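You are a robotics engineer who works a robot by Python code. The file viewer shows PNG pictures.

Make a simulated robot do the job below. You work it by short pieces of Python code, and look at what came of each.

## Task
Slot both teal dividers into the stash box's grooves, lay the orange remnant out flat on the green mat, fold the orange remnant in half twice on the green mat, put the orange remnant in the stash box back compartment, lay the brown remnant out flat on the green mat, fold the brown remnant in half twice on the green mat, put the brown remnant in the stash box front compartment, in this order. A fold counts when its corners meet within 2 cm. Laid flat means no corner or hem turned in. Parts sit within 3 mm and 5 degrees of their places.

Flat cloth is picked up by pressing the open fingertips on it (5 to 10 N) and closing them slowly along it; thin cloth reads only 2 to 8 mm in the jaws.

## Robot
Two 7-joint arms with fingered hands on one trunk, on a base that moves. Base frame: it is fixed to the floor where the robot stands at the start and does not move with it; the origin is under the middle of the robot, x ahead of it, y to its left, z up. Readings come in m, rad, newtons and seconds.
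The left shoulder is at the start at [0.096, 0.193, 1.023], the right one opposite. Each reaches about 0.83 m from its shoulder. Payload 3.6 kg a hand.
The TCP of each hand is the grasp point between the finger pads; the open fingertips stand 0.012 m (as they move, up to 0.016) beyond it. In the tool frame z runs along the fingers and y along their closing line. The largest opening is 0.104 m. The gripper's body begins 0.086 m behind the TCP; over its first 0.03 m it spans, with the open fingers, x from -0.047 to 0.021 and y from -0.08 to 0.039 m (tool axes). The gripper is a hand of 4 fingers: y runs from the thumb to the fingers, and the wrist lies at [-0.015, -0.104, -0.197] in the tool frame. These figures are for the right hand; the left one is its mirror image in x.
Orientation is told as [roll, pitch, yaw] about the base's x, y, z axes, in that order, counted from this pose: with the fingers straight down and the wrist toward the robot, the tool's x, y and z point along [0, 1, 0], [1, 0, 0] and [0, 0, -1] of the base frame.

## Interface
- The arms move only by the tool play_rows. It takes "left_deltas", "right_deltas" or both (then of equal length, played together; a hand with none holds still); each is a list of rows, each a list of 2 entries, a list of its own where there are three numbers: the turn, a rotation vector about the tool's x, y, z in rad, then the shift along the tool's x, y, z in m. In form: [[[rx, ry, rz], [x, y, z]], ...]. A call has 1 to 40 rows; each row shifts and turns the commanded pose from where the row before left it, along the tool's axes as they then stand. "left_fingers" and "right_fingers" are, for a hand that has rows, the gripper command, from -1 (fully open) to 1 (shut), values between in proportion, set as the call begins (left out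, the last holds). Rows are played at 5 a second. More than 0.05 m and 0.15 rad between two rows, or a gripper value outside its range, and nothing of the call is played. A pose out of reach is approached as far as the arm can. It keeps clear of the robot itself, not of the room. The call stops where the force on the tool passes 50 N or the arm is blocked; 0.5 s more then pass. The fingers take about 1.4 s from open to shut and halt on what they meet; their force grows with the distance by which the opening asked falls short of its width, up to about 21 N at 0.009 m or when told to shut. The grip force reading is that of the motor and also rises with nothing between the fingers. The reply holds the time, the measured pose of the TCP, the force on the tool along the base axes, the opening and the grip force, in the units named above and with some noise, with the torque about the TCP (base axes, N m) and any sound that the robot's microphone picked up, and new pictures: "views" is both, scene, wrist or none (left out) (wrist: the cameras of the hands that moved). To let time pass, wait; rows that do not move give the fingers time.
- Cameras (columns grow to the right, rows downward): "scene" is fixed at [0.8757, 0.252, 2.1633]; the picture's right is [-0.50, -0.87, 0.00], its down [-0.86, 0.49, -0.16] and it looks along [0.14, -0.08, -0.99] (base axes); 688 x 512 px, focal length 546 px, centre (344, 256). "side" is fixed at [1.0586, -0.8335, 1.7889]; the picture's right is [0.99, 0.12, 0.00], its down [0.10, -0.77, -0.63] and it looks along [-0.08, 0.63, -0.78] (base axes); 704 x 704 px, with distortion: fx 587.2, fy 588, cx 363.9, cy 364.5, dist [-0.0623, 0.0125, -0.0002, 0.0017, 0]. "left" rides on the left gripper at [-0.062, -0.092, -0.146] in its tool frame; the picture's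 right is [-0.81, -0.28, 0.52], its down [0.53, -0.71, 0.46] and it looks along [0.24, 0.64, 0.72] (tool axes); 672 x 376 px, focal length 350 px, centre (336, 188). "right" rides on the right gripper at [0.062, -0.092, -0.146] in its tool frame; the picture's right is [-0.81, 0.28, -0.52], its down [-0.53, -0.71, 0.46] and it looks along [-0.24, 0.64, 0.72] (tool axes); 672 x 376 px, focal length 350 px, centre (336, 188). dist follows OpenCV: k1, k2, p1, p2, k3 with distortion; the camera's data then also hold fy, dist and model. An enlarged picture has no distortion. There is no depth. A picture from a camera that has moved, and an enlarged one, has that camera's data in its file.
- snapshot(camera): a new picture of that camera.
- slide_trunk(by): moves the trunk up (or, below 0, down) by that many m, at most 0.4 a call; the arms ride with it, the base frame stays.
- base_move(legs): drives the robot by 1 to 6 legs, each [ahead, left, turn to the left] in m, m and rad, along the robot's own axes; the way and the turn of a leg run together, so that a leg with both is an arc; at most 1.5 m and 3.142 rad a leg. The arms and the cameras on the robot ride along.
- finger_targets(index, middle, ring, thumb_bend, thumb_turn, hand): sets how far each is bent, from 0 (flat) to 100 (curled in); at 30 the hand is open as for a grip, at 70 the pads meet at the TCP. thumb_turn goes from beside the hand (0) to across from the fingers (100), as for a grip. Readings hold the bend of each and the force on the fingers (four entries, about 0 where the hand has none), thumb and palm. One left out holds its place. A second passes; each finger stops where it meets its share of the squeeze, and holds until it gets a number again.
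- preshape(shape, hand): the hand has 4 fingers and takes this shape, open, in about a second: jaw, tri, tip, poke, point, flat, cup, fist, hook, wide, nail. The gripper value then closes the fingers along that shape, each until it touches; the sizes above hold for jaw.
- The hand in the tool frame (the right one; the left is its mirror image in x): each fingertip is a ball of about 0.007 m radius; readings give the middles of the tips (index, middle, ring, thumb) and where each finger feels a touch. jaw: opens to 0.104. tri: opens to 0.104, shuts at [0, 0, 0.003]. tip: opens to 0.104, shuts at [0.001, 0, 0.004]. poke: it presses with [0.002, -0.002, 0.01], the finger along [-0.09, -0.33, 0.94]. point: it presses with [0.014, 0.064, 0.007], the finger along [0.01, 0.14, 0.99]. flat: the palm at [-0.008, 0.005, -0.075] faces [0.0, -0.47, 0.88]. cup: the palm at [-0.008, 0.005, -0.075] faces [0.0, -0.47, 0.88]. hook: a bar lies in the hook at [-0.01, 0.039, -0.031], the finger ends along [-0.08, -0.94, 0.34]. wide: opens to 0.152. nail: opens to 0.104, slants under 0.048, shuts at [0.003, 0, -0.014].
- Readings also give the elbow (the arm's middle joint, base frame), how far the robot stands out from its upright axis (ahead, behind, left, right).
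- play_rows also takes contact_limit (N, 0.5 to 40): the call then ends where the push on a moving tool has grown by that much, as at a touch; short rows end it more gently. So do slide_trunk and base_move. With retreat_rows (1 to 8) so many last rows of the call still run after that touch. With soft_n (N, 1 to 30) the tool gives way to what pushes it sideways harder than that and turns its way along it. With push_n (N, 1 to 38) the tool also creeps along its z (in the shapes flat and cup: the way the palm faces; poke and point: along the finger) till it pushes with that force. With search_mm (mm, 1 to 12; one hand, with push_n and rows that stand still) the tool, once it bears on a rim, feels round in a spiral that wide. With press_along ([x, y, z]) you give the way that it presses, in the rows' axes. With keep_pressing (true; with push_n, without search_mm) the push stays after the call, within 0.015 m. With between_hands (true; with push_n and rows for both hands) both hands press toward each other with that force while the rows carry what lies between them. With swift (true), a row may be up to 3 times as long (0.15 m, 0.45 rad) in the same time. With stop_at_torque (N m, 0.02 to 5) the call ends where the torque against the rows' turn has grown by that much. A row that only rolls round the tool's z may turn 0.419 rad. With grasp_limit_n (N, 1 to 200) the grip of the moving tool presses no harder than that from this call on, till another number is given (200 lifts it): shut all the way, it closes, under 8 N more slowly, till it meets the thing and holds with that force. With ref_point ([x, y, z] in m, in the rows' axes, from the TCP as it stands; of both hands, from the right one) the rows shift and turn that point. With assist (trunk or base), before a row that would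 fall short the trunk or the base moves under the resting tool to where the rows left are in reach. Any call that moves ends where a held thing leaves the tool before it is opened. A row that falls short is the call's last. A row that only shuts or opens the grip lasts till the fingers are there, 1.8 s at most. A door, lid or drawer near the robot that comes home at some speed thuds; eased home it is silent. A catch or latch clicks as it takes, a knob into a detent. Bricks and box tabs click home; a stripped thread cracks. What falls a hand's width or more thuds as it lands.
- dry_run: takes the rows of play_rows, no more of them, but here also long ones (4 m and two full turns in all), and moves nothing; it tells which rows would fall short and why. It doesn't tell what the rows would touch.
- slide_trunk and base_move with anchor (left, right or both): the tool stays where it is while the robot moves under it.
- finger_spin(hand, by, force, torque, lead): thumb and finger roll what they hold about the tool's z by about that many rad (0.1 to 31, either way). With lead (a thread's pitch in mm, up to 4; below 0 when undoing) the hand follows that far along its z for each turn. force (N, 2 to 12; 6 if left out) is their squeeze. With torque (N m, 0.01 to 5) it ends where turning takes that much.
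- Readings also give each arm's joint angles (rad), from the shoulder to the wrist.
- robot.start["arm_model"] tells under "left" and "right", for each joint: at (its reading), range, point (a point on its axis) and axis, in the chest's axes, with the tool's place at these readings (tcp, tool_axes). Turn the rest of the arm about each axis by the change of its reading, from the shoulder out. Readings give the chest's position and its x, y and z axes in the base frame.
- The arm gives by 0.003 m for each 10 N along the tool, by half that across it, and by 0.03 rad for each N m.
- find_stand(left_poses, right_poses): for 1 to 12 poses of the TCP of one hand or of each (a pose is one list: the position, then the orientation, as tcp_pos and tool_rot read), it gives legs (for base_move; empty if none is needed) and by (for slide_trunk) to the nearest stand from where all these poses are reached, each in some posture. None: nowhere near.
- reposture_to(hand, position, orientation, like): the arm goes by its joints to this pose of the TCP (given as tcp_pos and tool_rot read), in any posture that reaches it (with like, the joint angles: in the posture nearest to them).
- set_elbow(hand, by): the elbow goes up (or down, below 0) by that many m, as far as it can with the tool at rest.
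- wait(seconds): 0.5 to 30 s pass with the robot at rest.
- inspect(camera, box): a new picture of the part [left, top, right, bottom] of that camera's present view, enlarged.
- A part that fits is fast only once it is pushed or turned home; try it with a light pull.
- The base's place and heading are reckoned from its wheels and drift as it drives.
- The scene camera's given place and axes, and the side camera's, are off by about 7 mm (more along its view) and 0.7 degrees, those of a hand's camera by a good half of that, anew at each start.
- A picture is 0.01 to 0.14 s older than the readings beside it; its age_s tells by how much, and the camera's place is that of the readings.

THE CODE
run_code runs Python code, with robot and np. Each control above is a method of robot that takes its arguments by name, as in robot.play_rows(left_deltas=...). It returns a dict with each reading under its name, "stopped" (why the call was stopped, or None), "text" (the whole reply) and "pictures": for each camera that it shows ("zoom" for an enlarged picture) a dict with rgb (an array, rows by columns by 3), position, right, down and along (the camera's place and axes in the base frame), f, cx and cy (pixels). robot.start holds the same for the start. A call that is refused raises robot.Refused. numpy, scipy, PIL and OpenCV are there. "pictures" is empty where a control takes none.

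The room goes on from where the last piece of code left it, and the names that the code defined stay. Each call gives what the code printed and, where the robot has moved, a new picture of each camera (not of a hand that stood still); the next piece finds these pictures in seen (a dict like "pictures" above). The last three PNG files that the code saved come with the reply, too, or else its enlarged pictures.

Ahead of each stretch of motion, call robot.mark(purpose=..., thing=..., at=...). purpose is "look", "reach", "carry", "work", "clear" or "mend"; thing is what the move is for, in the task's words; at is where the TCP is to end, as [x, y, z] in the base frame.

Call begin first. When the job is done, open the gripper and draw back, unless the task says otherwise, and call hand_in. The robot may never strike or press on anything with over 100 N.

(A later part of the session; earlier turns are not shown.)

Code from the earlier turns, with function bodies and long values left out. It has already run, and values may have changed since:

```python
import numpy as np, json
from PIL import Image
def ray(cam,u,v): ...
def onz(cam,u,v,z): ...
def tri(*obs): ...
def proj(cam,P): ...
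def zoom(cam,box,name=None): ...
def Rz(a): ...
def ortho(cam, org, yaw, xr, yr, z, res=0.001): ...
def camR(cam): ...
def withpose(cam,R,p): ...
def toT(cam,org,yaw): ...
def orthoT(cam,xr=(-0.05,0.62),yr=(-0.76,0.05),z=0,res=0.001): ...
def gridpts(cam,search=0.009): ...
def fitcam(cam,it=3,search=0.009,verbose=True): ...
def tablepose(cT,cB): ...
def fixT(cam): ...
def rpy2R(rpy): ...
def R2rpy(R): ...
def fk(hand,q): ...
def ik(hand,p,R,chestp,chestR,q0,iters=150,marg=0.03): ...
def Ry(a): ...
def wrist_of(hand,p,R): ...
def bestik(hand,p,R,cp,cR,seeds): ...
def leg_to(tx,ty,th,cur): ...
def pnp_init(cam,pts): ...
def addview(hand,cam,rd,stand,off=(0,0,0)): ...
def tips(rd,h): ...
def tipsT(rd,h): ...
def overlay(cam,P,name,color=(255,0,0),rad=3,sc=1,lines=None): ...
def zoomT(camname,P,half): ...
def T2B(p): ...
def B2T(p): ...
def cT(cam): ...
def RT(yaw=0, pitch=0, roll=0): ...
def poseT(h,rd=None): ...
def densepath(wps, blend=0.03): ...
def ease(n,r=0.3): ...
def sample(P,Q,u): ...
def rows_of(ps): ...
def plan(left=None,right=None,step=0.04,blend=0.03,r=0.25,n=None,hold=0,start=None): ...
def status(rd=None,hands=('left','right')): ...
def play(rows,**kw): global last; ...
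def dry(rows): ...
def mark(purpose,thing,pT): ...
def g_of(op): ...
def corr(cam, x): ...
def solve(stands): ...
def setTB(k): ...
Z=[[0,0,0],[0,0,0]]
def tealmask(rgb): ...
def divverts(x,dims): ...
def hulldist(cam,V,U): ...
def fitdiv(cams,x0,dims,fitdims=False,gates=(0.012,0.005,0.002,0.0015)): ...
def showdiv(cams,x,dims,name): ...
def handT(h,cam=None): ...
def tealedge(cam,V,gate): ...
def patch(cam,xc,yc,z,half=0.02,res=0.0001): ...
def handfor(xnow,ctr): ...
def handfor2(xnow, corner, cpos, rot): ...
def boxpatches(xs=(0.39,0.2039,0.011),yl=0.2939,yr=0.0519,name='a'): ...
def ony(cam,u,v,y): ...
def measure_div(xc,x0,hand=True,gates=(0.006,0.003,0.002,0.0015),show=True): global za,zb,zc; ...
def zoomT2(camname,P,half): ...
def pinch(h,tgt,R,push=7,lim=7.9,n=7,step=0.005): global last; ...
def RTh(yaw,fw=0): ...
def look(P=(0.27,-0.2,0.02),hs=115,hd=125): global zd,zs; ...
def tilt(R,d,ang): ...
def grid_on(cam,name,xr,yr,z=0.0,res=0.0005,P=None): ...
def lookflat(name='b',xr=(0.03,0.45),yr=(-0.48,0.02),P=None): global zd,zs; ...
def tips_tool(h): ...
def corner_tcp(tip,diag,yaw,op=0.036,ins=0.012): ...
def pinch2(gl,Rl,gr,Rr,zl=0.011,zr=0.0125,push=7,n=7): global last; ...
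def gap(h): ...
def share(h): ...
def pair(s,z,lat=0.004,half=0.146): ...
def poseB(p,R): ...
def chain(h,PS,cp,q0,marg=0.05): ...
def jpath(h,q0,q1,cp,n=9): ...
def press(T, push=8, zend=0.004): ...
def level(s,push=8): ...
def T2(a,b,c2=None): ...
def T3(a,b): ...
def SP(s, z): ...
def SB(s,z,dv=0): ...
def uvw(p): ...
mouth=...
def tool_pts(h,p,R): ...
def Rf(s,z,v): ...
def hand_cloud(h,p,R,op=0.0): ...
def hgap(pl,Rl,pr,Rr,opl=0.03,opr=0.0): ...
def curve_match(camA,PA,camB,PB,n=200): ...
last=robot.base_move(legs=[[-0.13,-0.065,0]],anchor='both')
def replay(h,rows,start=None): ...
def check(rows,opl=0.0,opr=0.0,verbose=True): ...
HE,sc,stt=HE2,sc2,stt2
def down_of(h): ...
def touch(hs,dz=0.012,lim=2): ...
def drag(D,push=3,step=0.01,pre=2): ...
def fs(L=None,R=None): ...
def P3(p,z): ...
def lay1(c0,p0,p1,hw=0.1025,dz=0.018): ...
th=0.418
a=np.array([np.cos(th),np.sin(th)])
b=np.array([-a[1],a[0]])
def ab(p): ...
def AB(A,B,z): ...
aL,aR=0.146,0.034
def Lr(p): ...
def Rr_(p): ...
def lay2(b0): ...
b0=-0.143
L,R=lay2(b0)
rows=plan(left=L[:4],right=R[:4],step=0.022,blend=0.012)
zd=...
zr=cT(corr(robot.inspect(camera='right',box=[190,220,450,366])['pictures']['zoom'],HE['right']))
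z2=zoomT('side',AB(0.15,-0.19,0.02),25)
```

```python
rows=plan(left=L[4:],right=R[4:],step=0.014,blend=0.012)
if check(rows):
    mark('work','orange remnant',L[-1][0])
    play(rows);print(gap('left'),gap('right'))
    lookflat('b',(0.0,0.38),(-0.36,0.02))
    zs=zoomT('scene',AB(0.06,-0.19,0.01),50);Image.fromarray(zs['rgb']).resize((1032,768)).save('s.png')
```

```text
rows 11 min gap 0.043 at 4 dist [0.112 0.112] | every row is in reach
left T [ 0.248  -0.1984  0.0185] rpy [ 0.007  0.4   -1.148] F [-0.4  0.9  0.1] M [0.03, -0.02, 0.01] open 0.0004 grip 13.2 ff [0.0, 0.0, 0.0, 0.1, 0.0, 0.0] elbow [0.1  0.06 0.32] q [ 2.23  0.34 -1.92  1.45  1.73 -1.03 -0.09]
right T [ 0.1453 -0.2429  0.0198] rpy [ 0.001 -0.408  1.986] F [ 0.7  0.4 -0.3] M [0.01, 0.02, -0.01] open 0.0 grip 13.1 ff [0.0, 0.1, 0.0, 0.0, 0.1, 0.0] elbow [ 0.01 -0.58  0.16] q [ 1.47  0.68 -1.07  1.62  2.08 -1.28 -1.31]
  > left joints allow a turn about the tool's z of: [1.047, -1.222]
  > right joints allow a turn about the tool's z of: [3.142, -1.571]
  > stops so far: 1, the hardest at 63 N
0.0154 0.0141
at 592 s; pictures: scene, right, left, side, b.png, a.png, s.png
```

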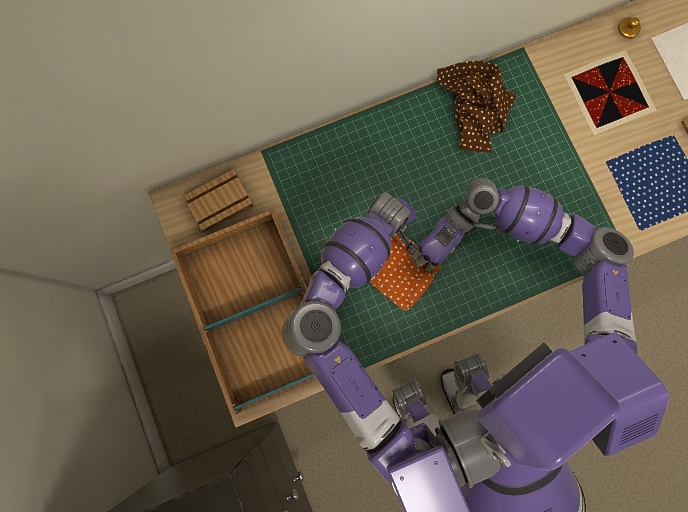

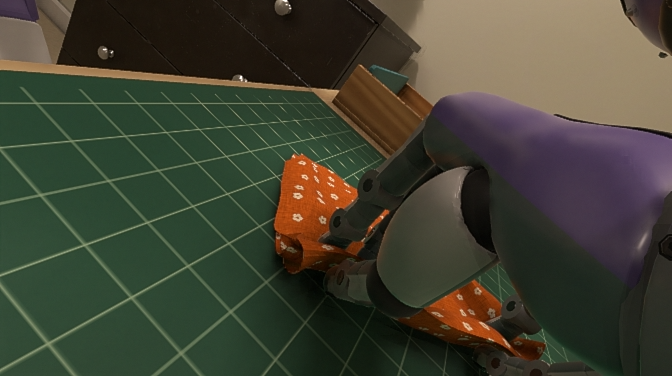

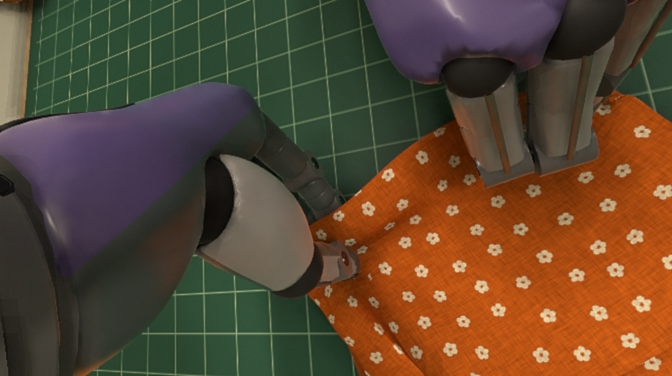

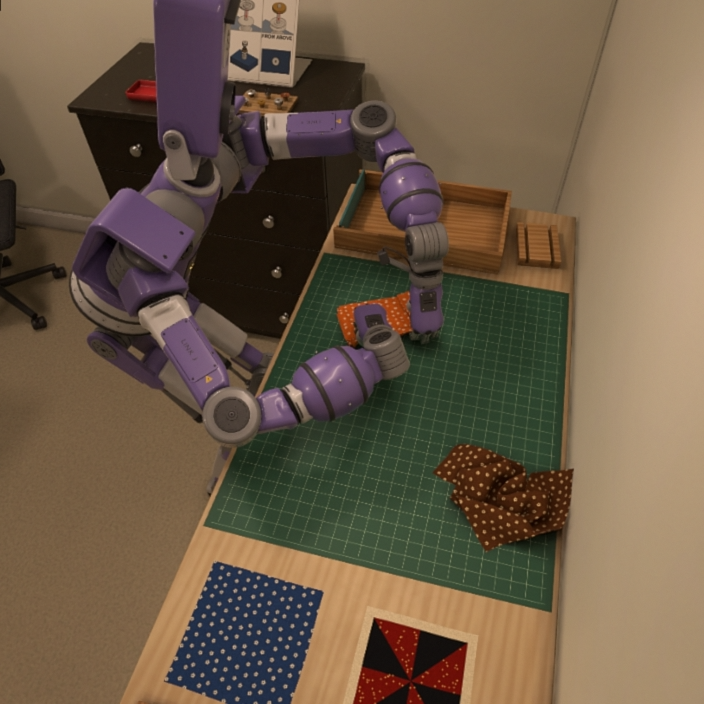

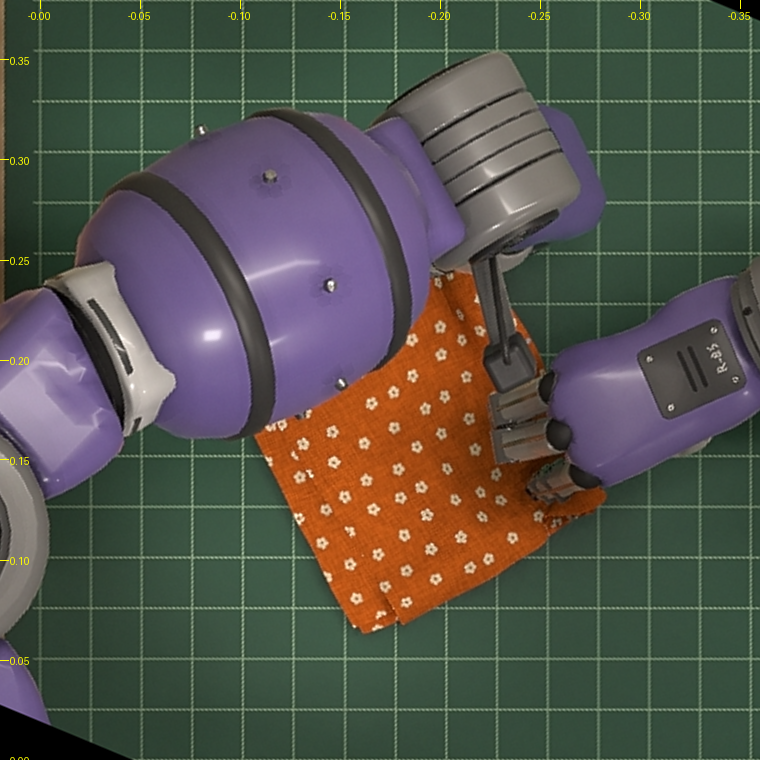

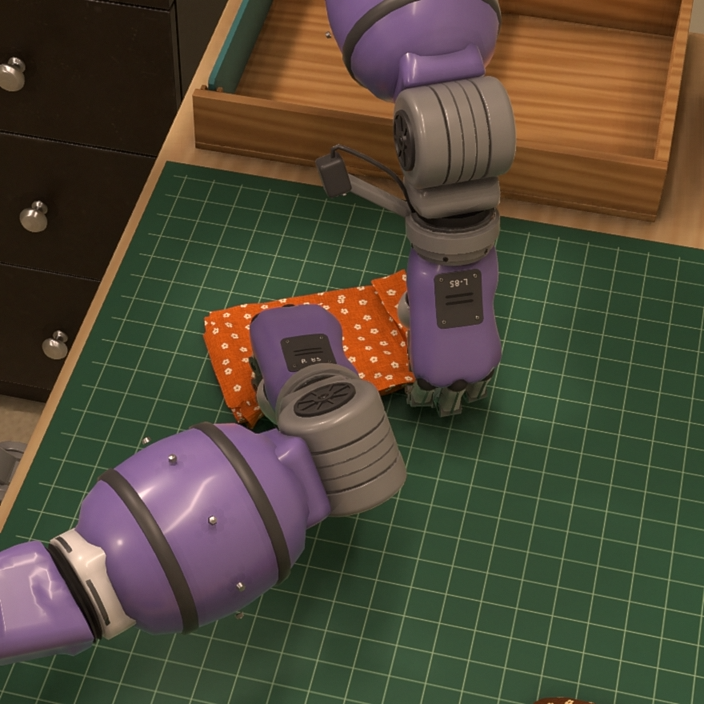

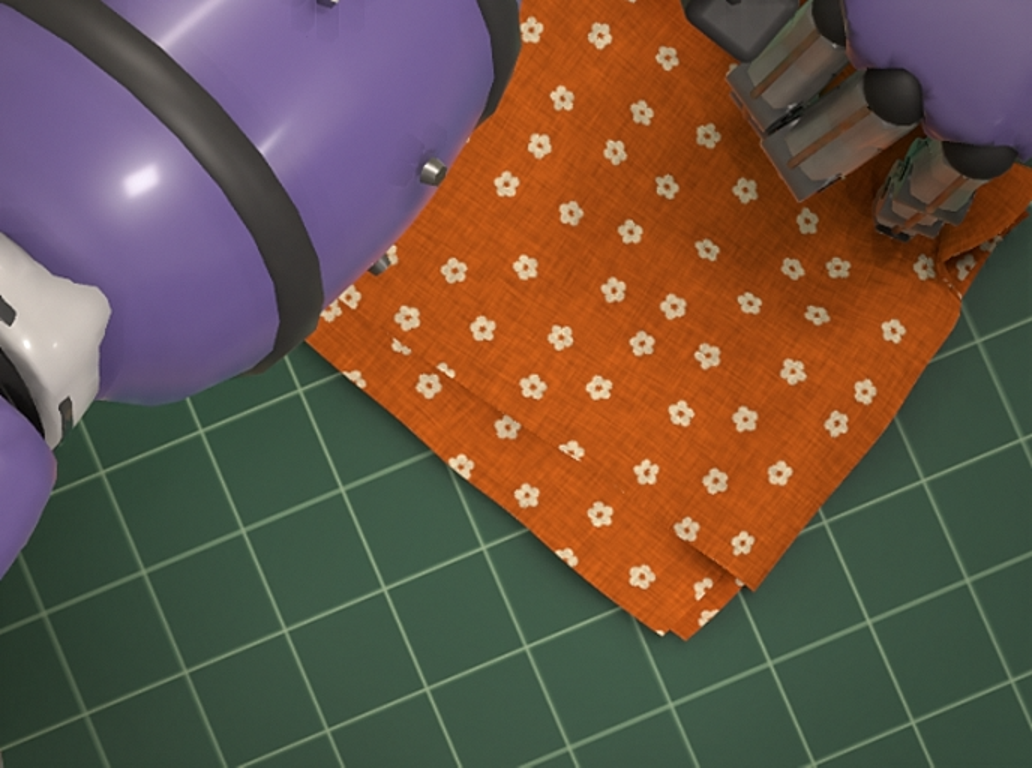

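```python
zr=cT(corr(robot.inspect(camera='right',box=[240,140,400,290])['pictures']['zoom'],HE['right']));print(zr['rgb'].shape);Image.fromarray(zr['rgb']).resize((zr['rgb'].shape[1]*2,zr['rgb'].shape[0]*2)).save('r.png')
z2=zoomT('side',AB(0.01,-0.22,0.01),28);Image.fromarray(z2['rgb']).resize((900,900)).save('a.png')
z3=zoomT('side',AB(0.16,-0.19,0.01),28);Image.fromarray(z3['rgb']).resize((900,900)).save('s.png')
k=2/3
for uv in [(660,635),(686,641),(755,590)]: print(ab(onz(zs,uv[0]*k,uv[1]*k,0.005)))
```

```text
(376, 672, 3)
[-0.002 -0.17   0.005]
[-0.008 -0.173  0.005]
[-0.011 -0.193  0.005]
at 592 s; pictures: r.png, a.png, s.png
```

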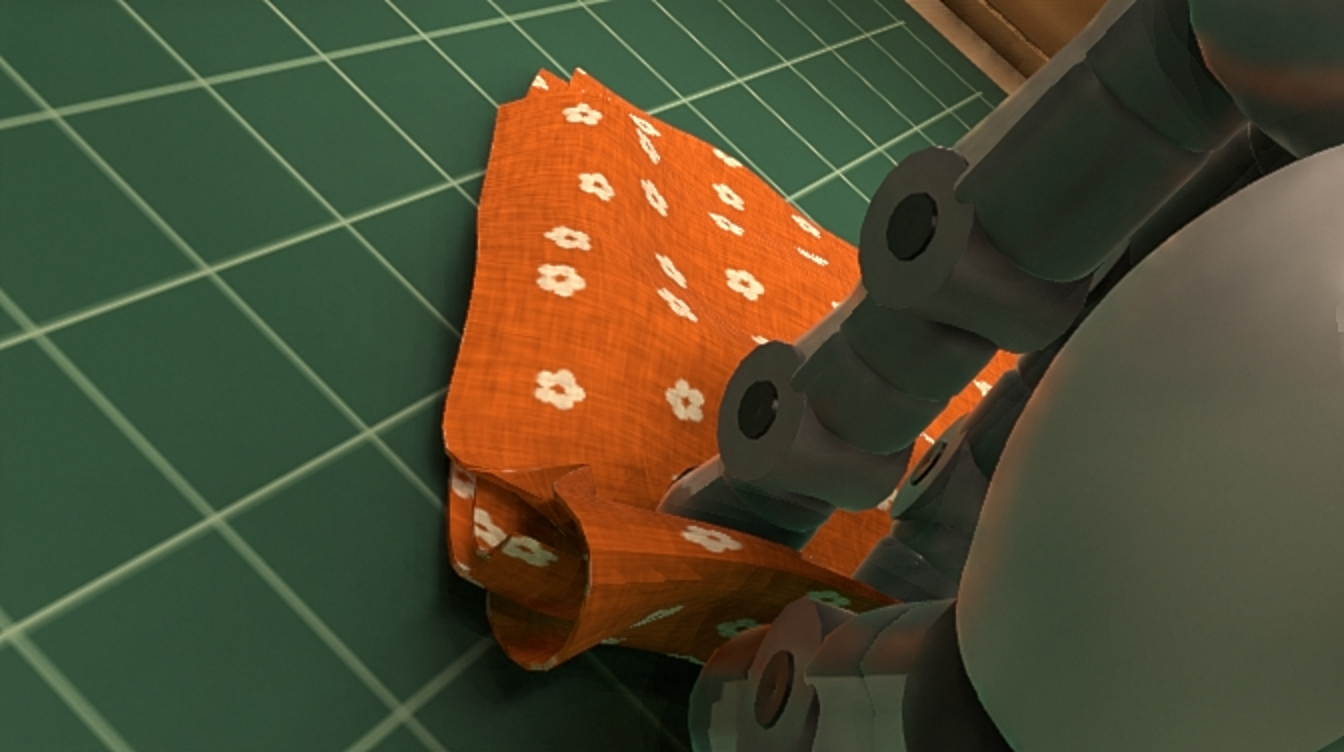

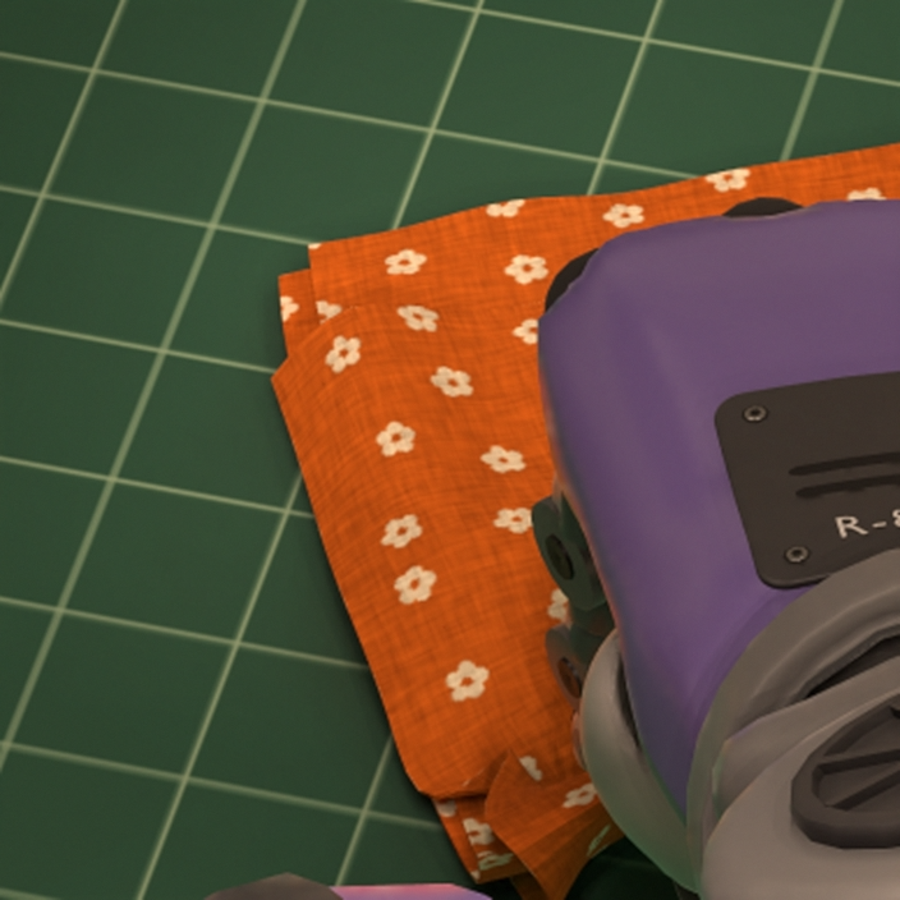

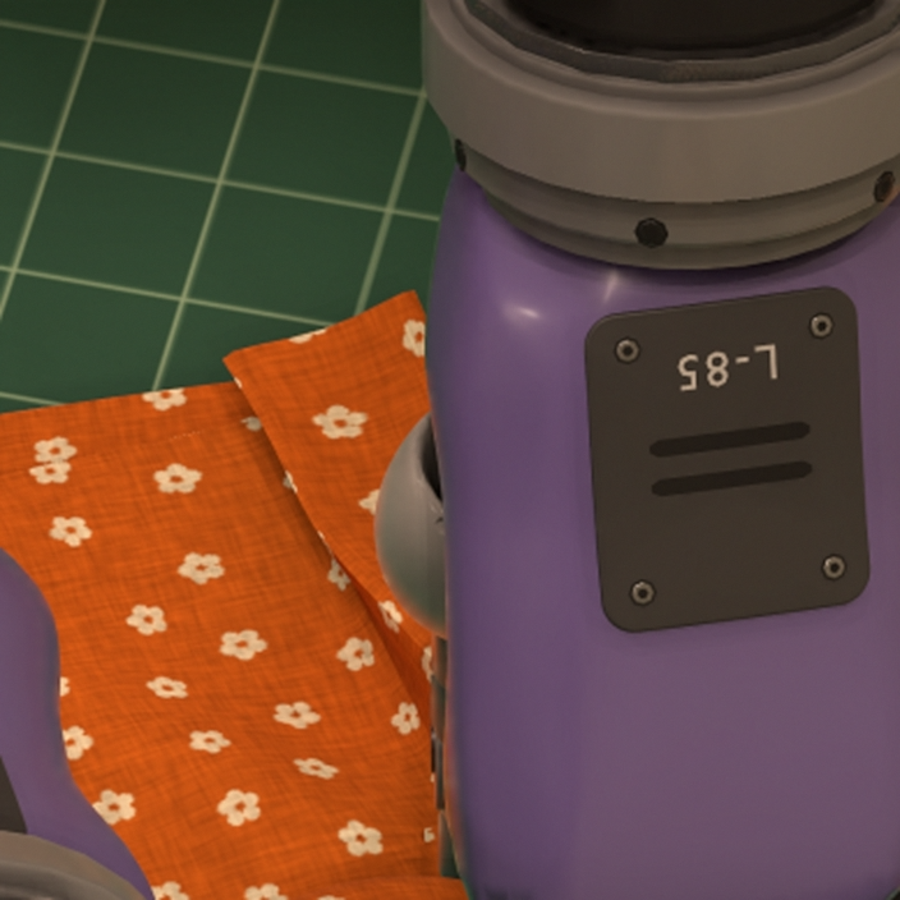

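```python
pl,Rl=poseT('left');pr,Rr=poseT('right')
ql=pl-0.016*Rl[:,1];ql[2]-=0.002
qr=pr+0.016*Rr[:,1];qr[2]-=0.003
rows=plan(left=[(ql,Rl),(ql+P3(-0.012*b,0.012),Lr(-0.3)),(ql+P3(-0.022*b,0.06),Lr(-0.1))],right=[(qr,Rr),(qr+P3(-0.012*b,0.012),Rr_(0.3)),(qr+P3(-0.022*b,0.06),Rr_(0.1))],step=0.014,blend=0.008)
if check(rows,0.034,0.034):
    mark('clear','orange remnant',ql+[0,0,0.06])
    play(rows,left_fingers=g_of(0.034),right_fingers=g_of(0.034))
    lookflat('b',(0.0,0.38),(-0.36,0.02))
    zs=zoomT('scene',AB(0.06,-0.22,0.01),55);Image.fromarray(zs['rgb']).resize((1032,768)).save('s.png')
```

```text
rows 11 min gap 0.042 at 0 dist [0.112 0.112] | every row is in reach
left T [ 0.2502 -0.2033  0.0866] rpy [-0.005  0.097 -1.155] F [-0.3  0.2  0.3] M [0.01, 0.0, 0.04] open 0.0355 grip 0.0 ff [0.0, 0.0, 0.1, 0.1, 0.1, 0.1] elbow [0.07 0.12 0.33] q [ 2.26  0.55 -1.79  1.65  1.74 -0.87 -0.11]
right T [ 0.1465 -0.248   0.0848] rpy [-0.003 -0.094  1.985] F [-0.6 -0.1 -0.1] M [-0.01, -0.01, 0.0] open 0.0328 grip 0.1 ff [0.0, 0.0, 0.0, 0.0, 0.1, 0.0] elbow [ 0.04 -0.58  0.21] q [ 1.73  0.67 -1.13  1.79  1.9  -1.37 -0.96]
  > left joints allow a turn about the tool's z of: [1.571, -1.222]
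  > right joints allow a turn about the tool's z of: [3.142, -1.571]
  > stops so far: 1, the hardest at 63 N
at 594 s; pictures: scene, right, left, side, b.png, a.png, s.png
```

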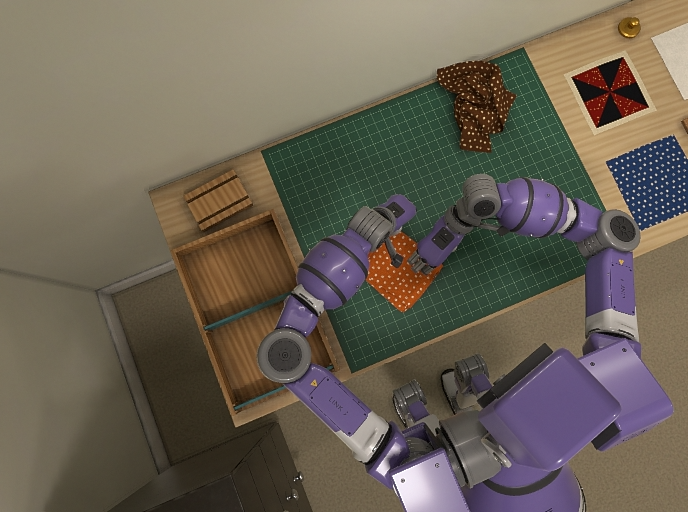

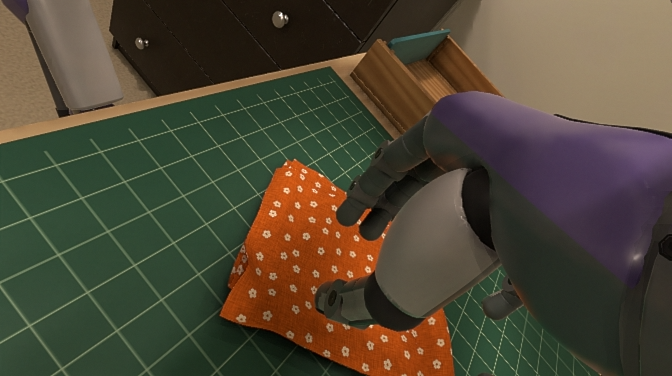

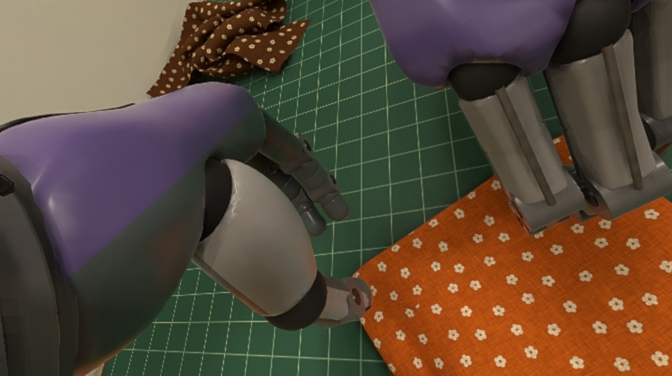

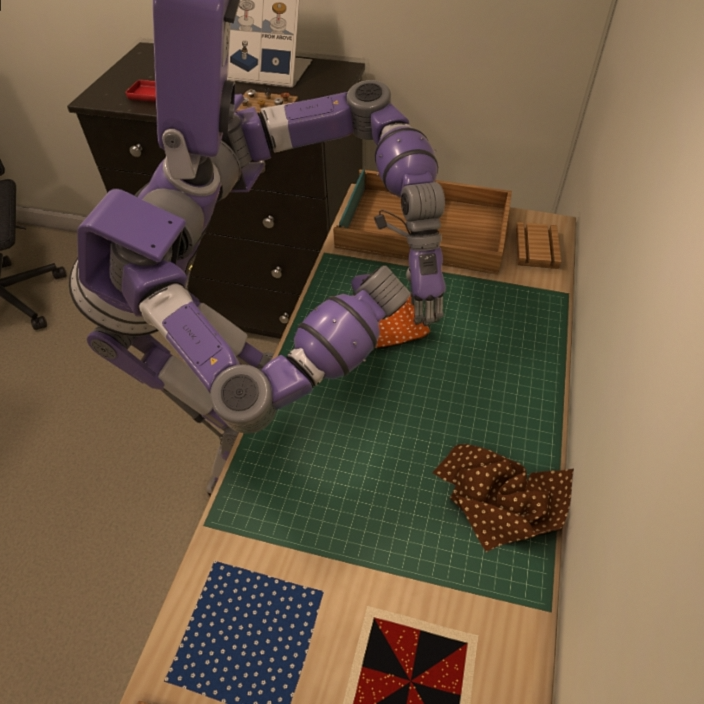

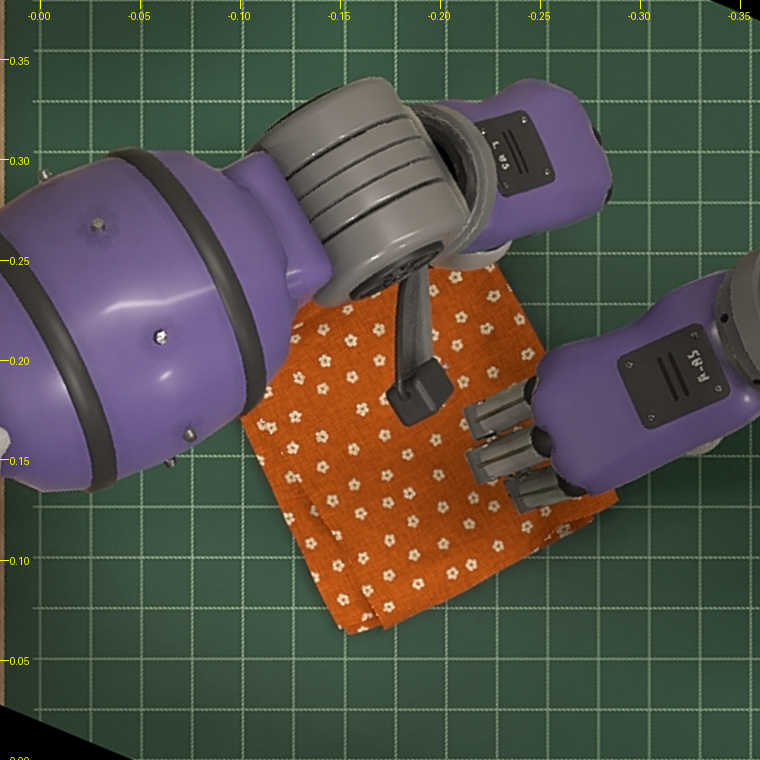

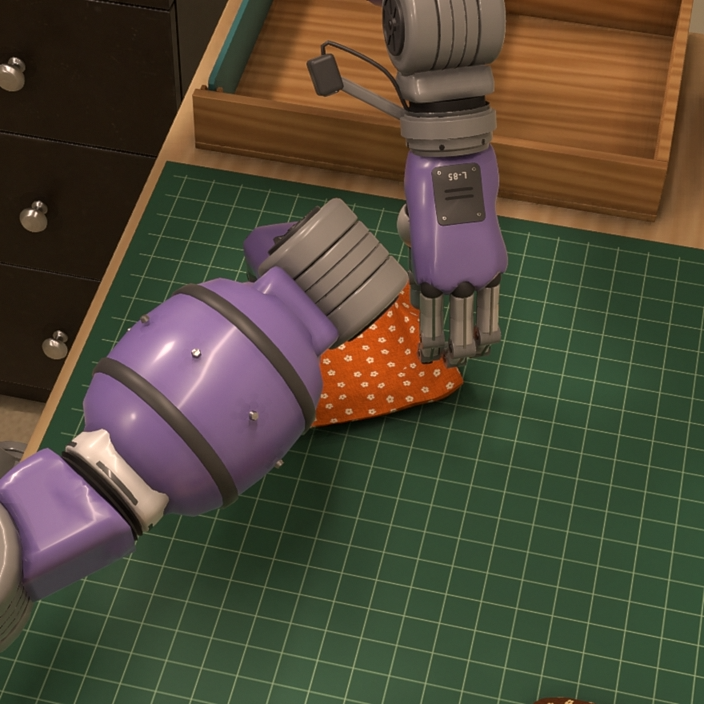

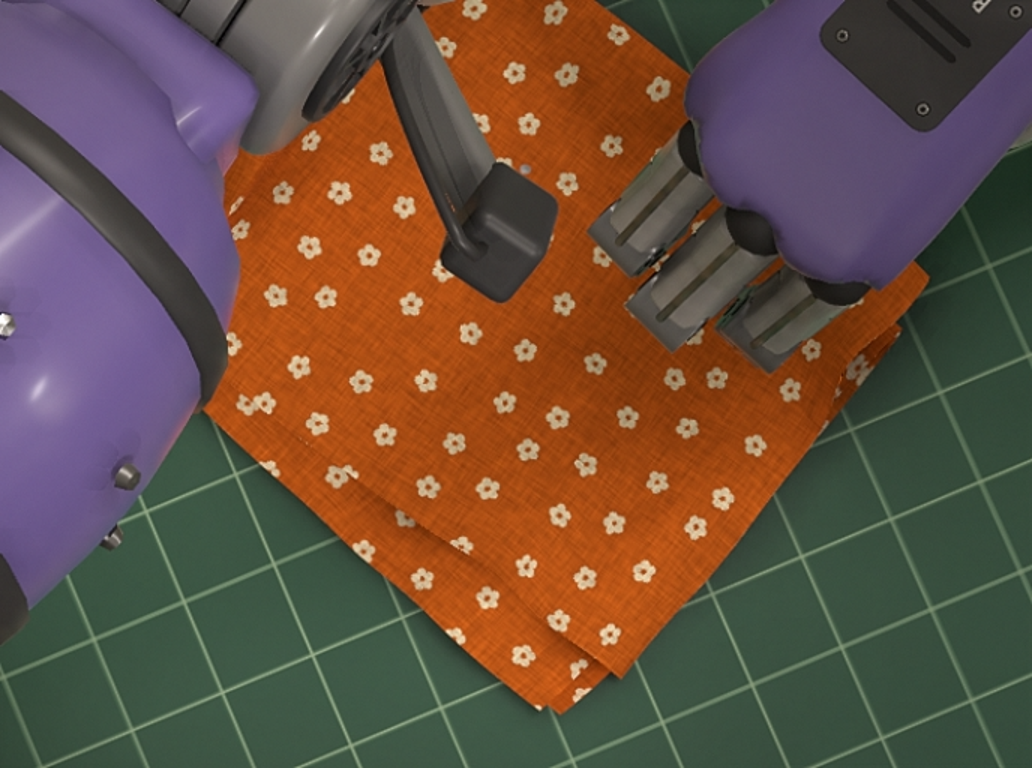

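```python
zr=cT(corr(robot.inspect(camera='right',box=[170,225,350,335])['pictures']['zoom'],HE['right']));Image.fromarray(zr['rgb']).resize((1008,564)).save('r.png')
zr2=cT(corr(robot.inspect(camera='right',box=[230,145,370,225])['pictures']['zoom'],HE['right']));Image.fromarray(zr2['rgb']).resize((1008,564)).save('l.png')
k=2/3
for uv,z in [((540,711),0.005),((560,713),0.003),((623,679),0.007),((928,280),0.008),((900,330),0.008),((205,410),0.005),((345,478),0.007),((690,75),0.008)]: print(uv,ab(onz(zs,uv[0]*k,uv[1]*k,z)))
```

```text
(540, 711) [-0.001 -0.163  0.005]
(560, 713) [-0.005 -0.167  0.003]
(623, 679) [-0.01  -0.184  0.007]
(928, 280) [ 0.002 -0.315  0.008]
(900, 330) [-0.002 -0.3    0.008]
(205, 410) [ 0.115 -0.161  0.005]
(345, 478) [ 0.077 -0.173  0.007]
(690, 75) [ 0.083 -0.312  0.008]
at 594 s; pictures: r.png, l.png
```

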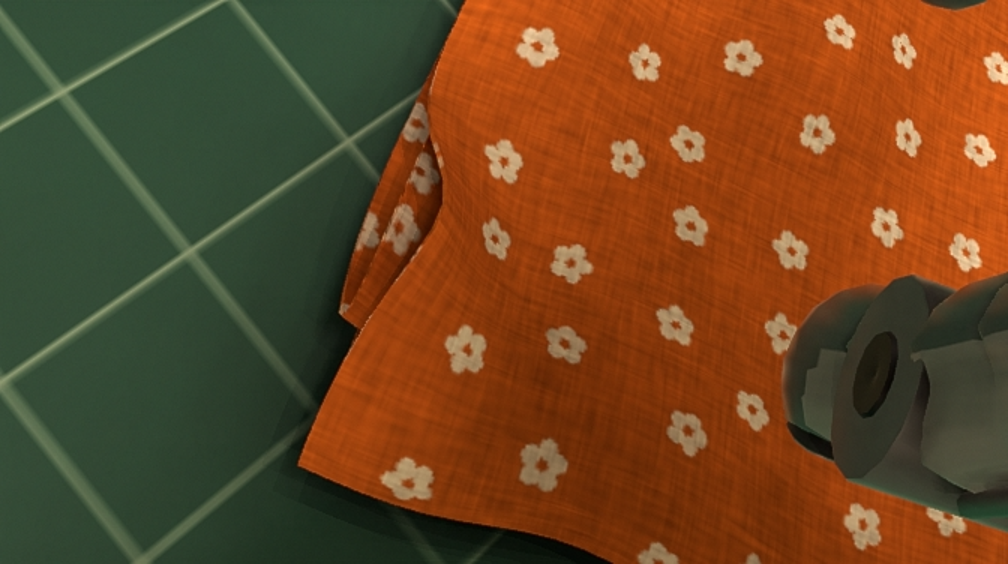

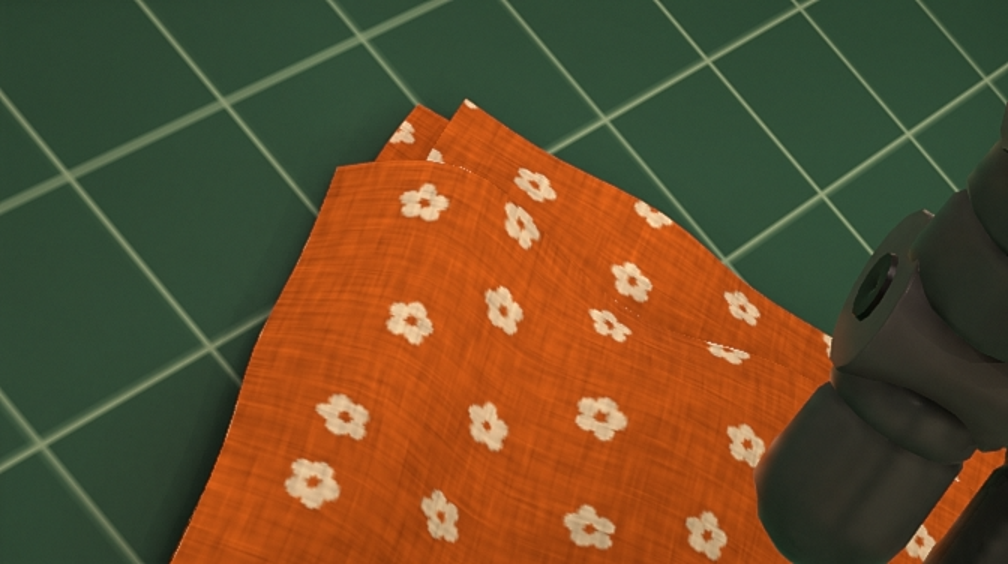

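```python
for nm,c,u,v in [('IR',zr2,(416,104),(560,713)),('IL',zr2,(466,99),(540,711)),('OL',zr2,(337,167),(623,679)),('fl OL',zr2,(423,201),(609,634)),('fl2',zr2,(521,225),(559,621)),('fl IL',zr2,(535,185),(523,655)),('fl3',zr2,(408,322),(644,571)),('fl4',zr2,(312,482),(722,498)),
  ('outer fold',zr,(298,466),(928,280)),('inner fold',zr,(340,314),(900,330)),('f1',zr,(503,161),(790,390)),('f2',zr,(496,238),(811,350)),('f3',zr,(538,46),(755,444))]:
    r=tri((c,u[0]*k,u[1]*k),(zs,v[0]*k,v[1]*k));print(nm,ab(r[0]),r[1])
```

```text
IR [-0.005 -0.167  0.002] [0.0002, 0.0002]
IL [-0.    -0.163  0.004] [0.0006, 0.0006]
OL [-0.01  -0.184  0.003] [0.0007, 0.0007]
fl OL [ 0.    -0.189  0.011] [0.0002, 0.0002]
fl2 [ 0.012 -0.183  0.01 ] [0.0005, 0.0005]
fl IL [ 0.013 -0.171  0.006] [0.0004, 0.0004]
fl3 [ 0.005 -0.207  0.012] [0.0003, 0.0003]
fl4 [ 0.003 -0.235  0.013] [0.0003, 0.0003]
outer fold [ 0.002 -0.315  0.008] [0.0006, 0.0006]
inner fold [-0.002 -0.299  0.012] [0.0001, 0.0001]
f1 [ 0.009 -0.269  0.008] [0.0003, 0.0003]
f2 [ 0.012 -0.28   0.01 ] [0.0003, 0.0003]
f3 [ 0.006 -0.252  0.011] [0.0002, 0.0002]
at 594 s; pictures: none, as the robot has not moved
```

```python
def tcp_for(h,R,tip,op,digit='thumb'):
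    sx=1 if h=='right' else -1
    loc=np.array([0,-(op/2+0.008),0.003]) if digit=='thumb' else np.array([-0.0025*sx,op/2+0.0075,0.004])
    return np.array(tip)-R@loc
op=0.022;RLp=Lr(0.45);RRp=Rr_(0.45)
tL=tcp_for('left',RLp,AB(0.008,-0.169,0.022),op);tR=tcp_for('right',RRp,AB(0.018,-0.3105,0.026),op)
print(hgap(tL-[0,0,0.012],RLp,tR+P3(0.014*b,-0.016),RRp,op,op))
rows=plan(left=[(AB(0.09,-0.20,0.085),Lr(0.3)),(tL+[0,0,0.025],RLp),(tL,RLp)],right=[(AB(0.025,-0.295,0.07),Rr_(0.35)),(tR+[0,0,0.02],RRp),(tR,RRp)],step=0.03,blend=0.015)
if check(rows,0.03,0.03):
    mark('mend','orange remnant',tL)
    play(rows,left_fingers=g_of(op),right_fingers=g_of(op))
    print([ab(t) for t in tipsT(last,'left')],[ab(t) for t in tipsT(last,'right')])
    mouth(AB(0.005,-0.175,0.005),70,'l.png')
```

```text
(np.float64(0.034), array([ 0.1  , -0.192,  0.064]), array([ 0.112, -0.223,  0.064]))
rows 11 min gap 0.017 at 4 dist [0.1   0.112] | every row is in reach
left T [ 0.0842 -0.168   0.0322] rpy [ 0.001 -0.45  -1.155] F [ 1.2 -0.9 -0.2] M [0.01, -0.02, -0.02] open 0.022 grip 0.1 ff [0.1, 0.0, 0.0, 0.0, 0.0, 0.1] elbow [-0.09  0.26  0.24] q [ 1.71  1.21 -1.7   2.41  0.72 -0.27  0.39]
right T [ 0.1368 -0.2637  0.0373] rpy [-0.    -0.452  1.999] F [-0.2  0.3  0. ] M [-0.01, -0.02, 0.01] open 0.021 grip 0.1 ff [0.0, 0.0, 0.1, 0.0, 0.0, 0.1] elbow [-0.   -0.6   0.16] q [ 1.46  0.74 -1.03  1.65  2.16 -1.32 -1.34]
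  > left joints allow a turn about the tool's z of: [0.0, -0.349]
  > right joints allow a turn about the tool's z of: [3.665, -2.094]
  > stops so far: 1, the hardest at 63 N
[array([ 0.002, -0.205,  0.036]), array([ 0.02 , -0.206,  0.036]), array([ 0.036, -0.205,  0.04 ]), array([ 0.009, -0.173,  0.021])] [array([ 0.011, -0.279,  0.042]), array([ 0.029, -0.278,  0.041]), array([ 0.045, -0.279,  0.045]), array([ 0.018, -0.312,  0.026])]
at 597 s; pictures: scene, right, left, side, l.png
```

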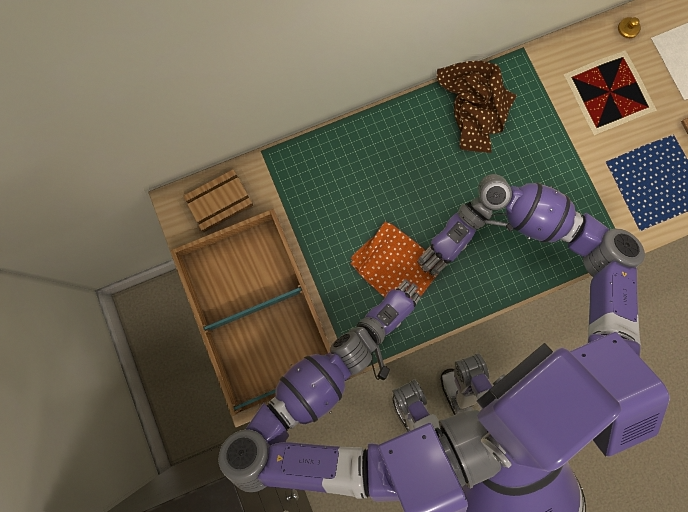

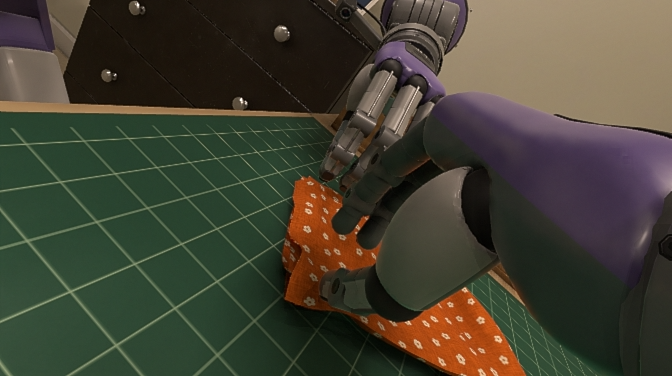

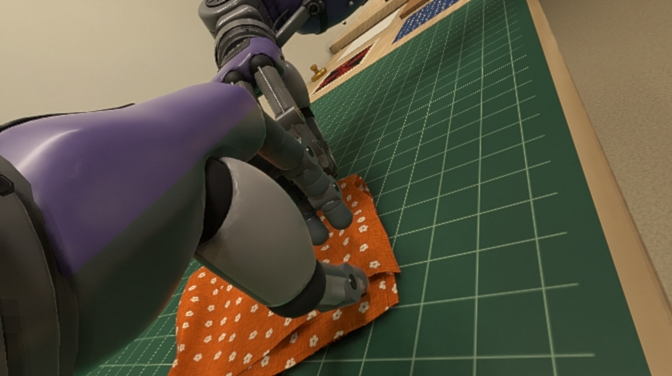

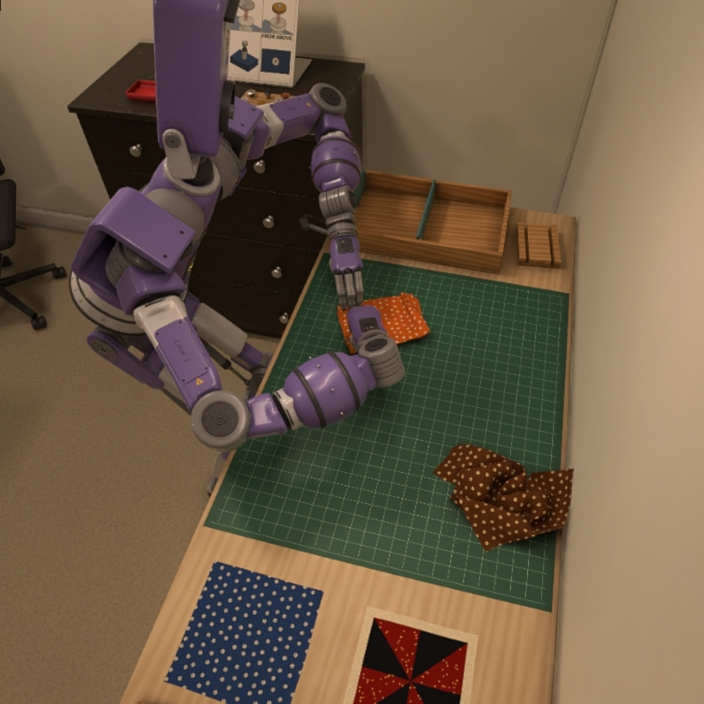

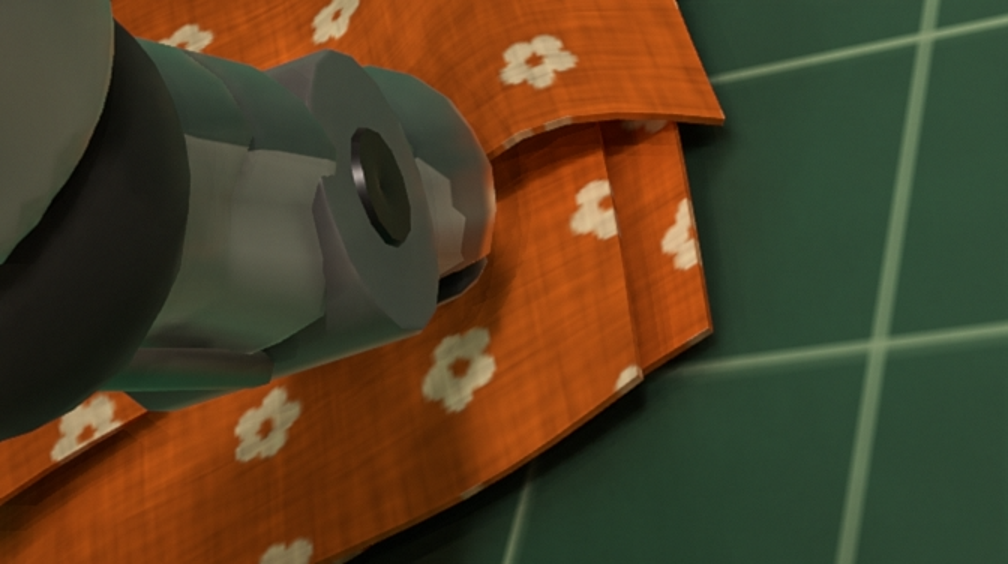

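```python
pl,Rl=poseT('left');pr,Rr=poseT('right')
mark('mend','orange remnant',pr+P3(0.013*b,-0.017))
play(plan(left=[(pl+P3(0.004*b,-0.004),Rl),(pl+P3(0.004*b,-0.017),Rl)],right=[(pr+P3(0.001*b,-0.005),Rr),(pr+P3(0.001*b,-0.02),Rr)],step=0.005,r=0,blend=0.002),contact_limit=2)
play({'left_deltas':[Z]*2},push_n=4,press_along=down_of('left'),keep_pressing=True)
print([ab(t) for t in tipsT(last,'left')][3],[ab(t) for t in tipsT(last,'right')][3])
drag({'right':0.013*b},push=2.5,step=0.004,pre=3)
print([ab(t) for t in tipsT(last,'left')][3],[ab(t) for t in tipsT(last,'right')][3])
mouth(AB(0.005,-0.175,0.005),70,'l.png')
zr=cT(corr(robot.inspect(camera='right',box=[230,170,430,330])['pictures']['zoom'],HE['right']));Image.fromarray(zr['rgb']).resize((1008,564)).save('r.png')
zs=zoomT('scene',AB(0.08,-0.23,0.01),60);Image.fromarray(zs['rgb']).resize((1032,768)).save('s.png')
```

```text
STOPPED: stopped in row 5 (left hand): the force on the tool changed by as much as was asked; the commanded pose now lies on the row's line, as far along as the tool got
left T [ 0.0809 -0.1627  0.0204] rpy [ 0.001 -0.449 -1.153] F [-0.2 -0.1  0.8] M [0.01, 0.01, -0.03] open 0.0234 grip 0.1 ff [0.1, 0.0, 0.0, 0.0, 0.1, 0.1] elbow [-0.09  0.26  0.24] q [ 1.67  1.22 -1.7   2.39  0.7  -0.25  0.38]
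right T [ 0.136  -0.2625  0.0246] rpy [ 0.    -0.45   1.999] F [-0.4  0.2 -0.6] M [0.0, -0.01, 0.01] open 0.0209 grip 0.0 ff [0.0, 0.0, 0.0, 0.0, 0.0, 0.1] elbow [-0.01 -0.6   0.16] q [ 1.43  0.73 -1.04  1.63  2.14 -1.31 -1.37]
  > left joints allow a turn about the tool's z of: [0.0, -0.349]
  > right joints allow a turn about the tool's z of: [3.665, -2.094]
  > stops so far: 1, the hardest at 63 N
  > stopped in row 5 (left hand): the force on the tool changed by as much as was asked; the commanded pose now lies on the row's line, as far along as the tool got
left T [ 0.0814 -0.1623  0.0199] rpy [ 0.001 -0.449 -1.155] F [0.3 0.2 3.5] M [0.06, 0.01, -0.03] open 0.0229 grip 0.1 ff [0.1, 0.1, 0.0, 0.0, 0.0, 0.0] elbow [-0.09  0.26  0.24] q [ 1.67  1.22 -1.7   2.39  0.7  -0.25  0.38]
  > left joints allow a turn about the tool's z of: [0.0, -0.349]
  > stops so far: 1, the hardest at 63 N
[ 0.009 -0.166  0.01 ] [ 0.017 -0.311  0.014]
right T [ 0.1311 -0.2499  0.0212] rpy [-0.001 -0.45   1.998] F [ 0.1 -1.2  2.7] M [-0.09, 0.0, -0.03] open 0.021 grip 0.1 ff [0.1, 0.0, 0.0, 0.1, 0.0, 0.1] elbow [-0.   -0.59  0.15] q [ 1.43  0.72 -1.04  1.65  2.12 -1.29 -1.35]
  > right joints allow a turn about the tool's z of: [3.665, -2.094]
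  > stops so far: 1, the hardest at 63 N
[ 0.009 -0.167  0.01 ] [ 0.018 -0.297  0.01 ]
at 602 s; pictures: scene, right, left, side, l.png, r.png, s.png
```

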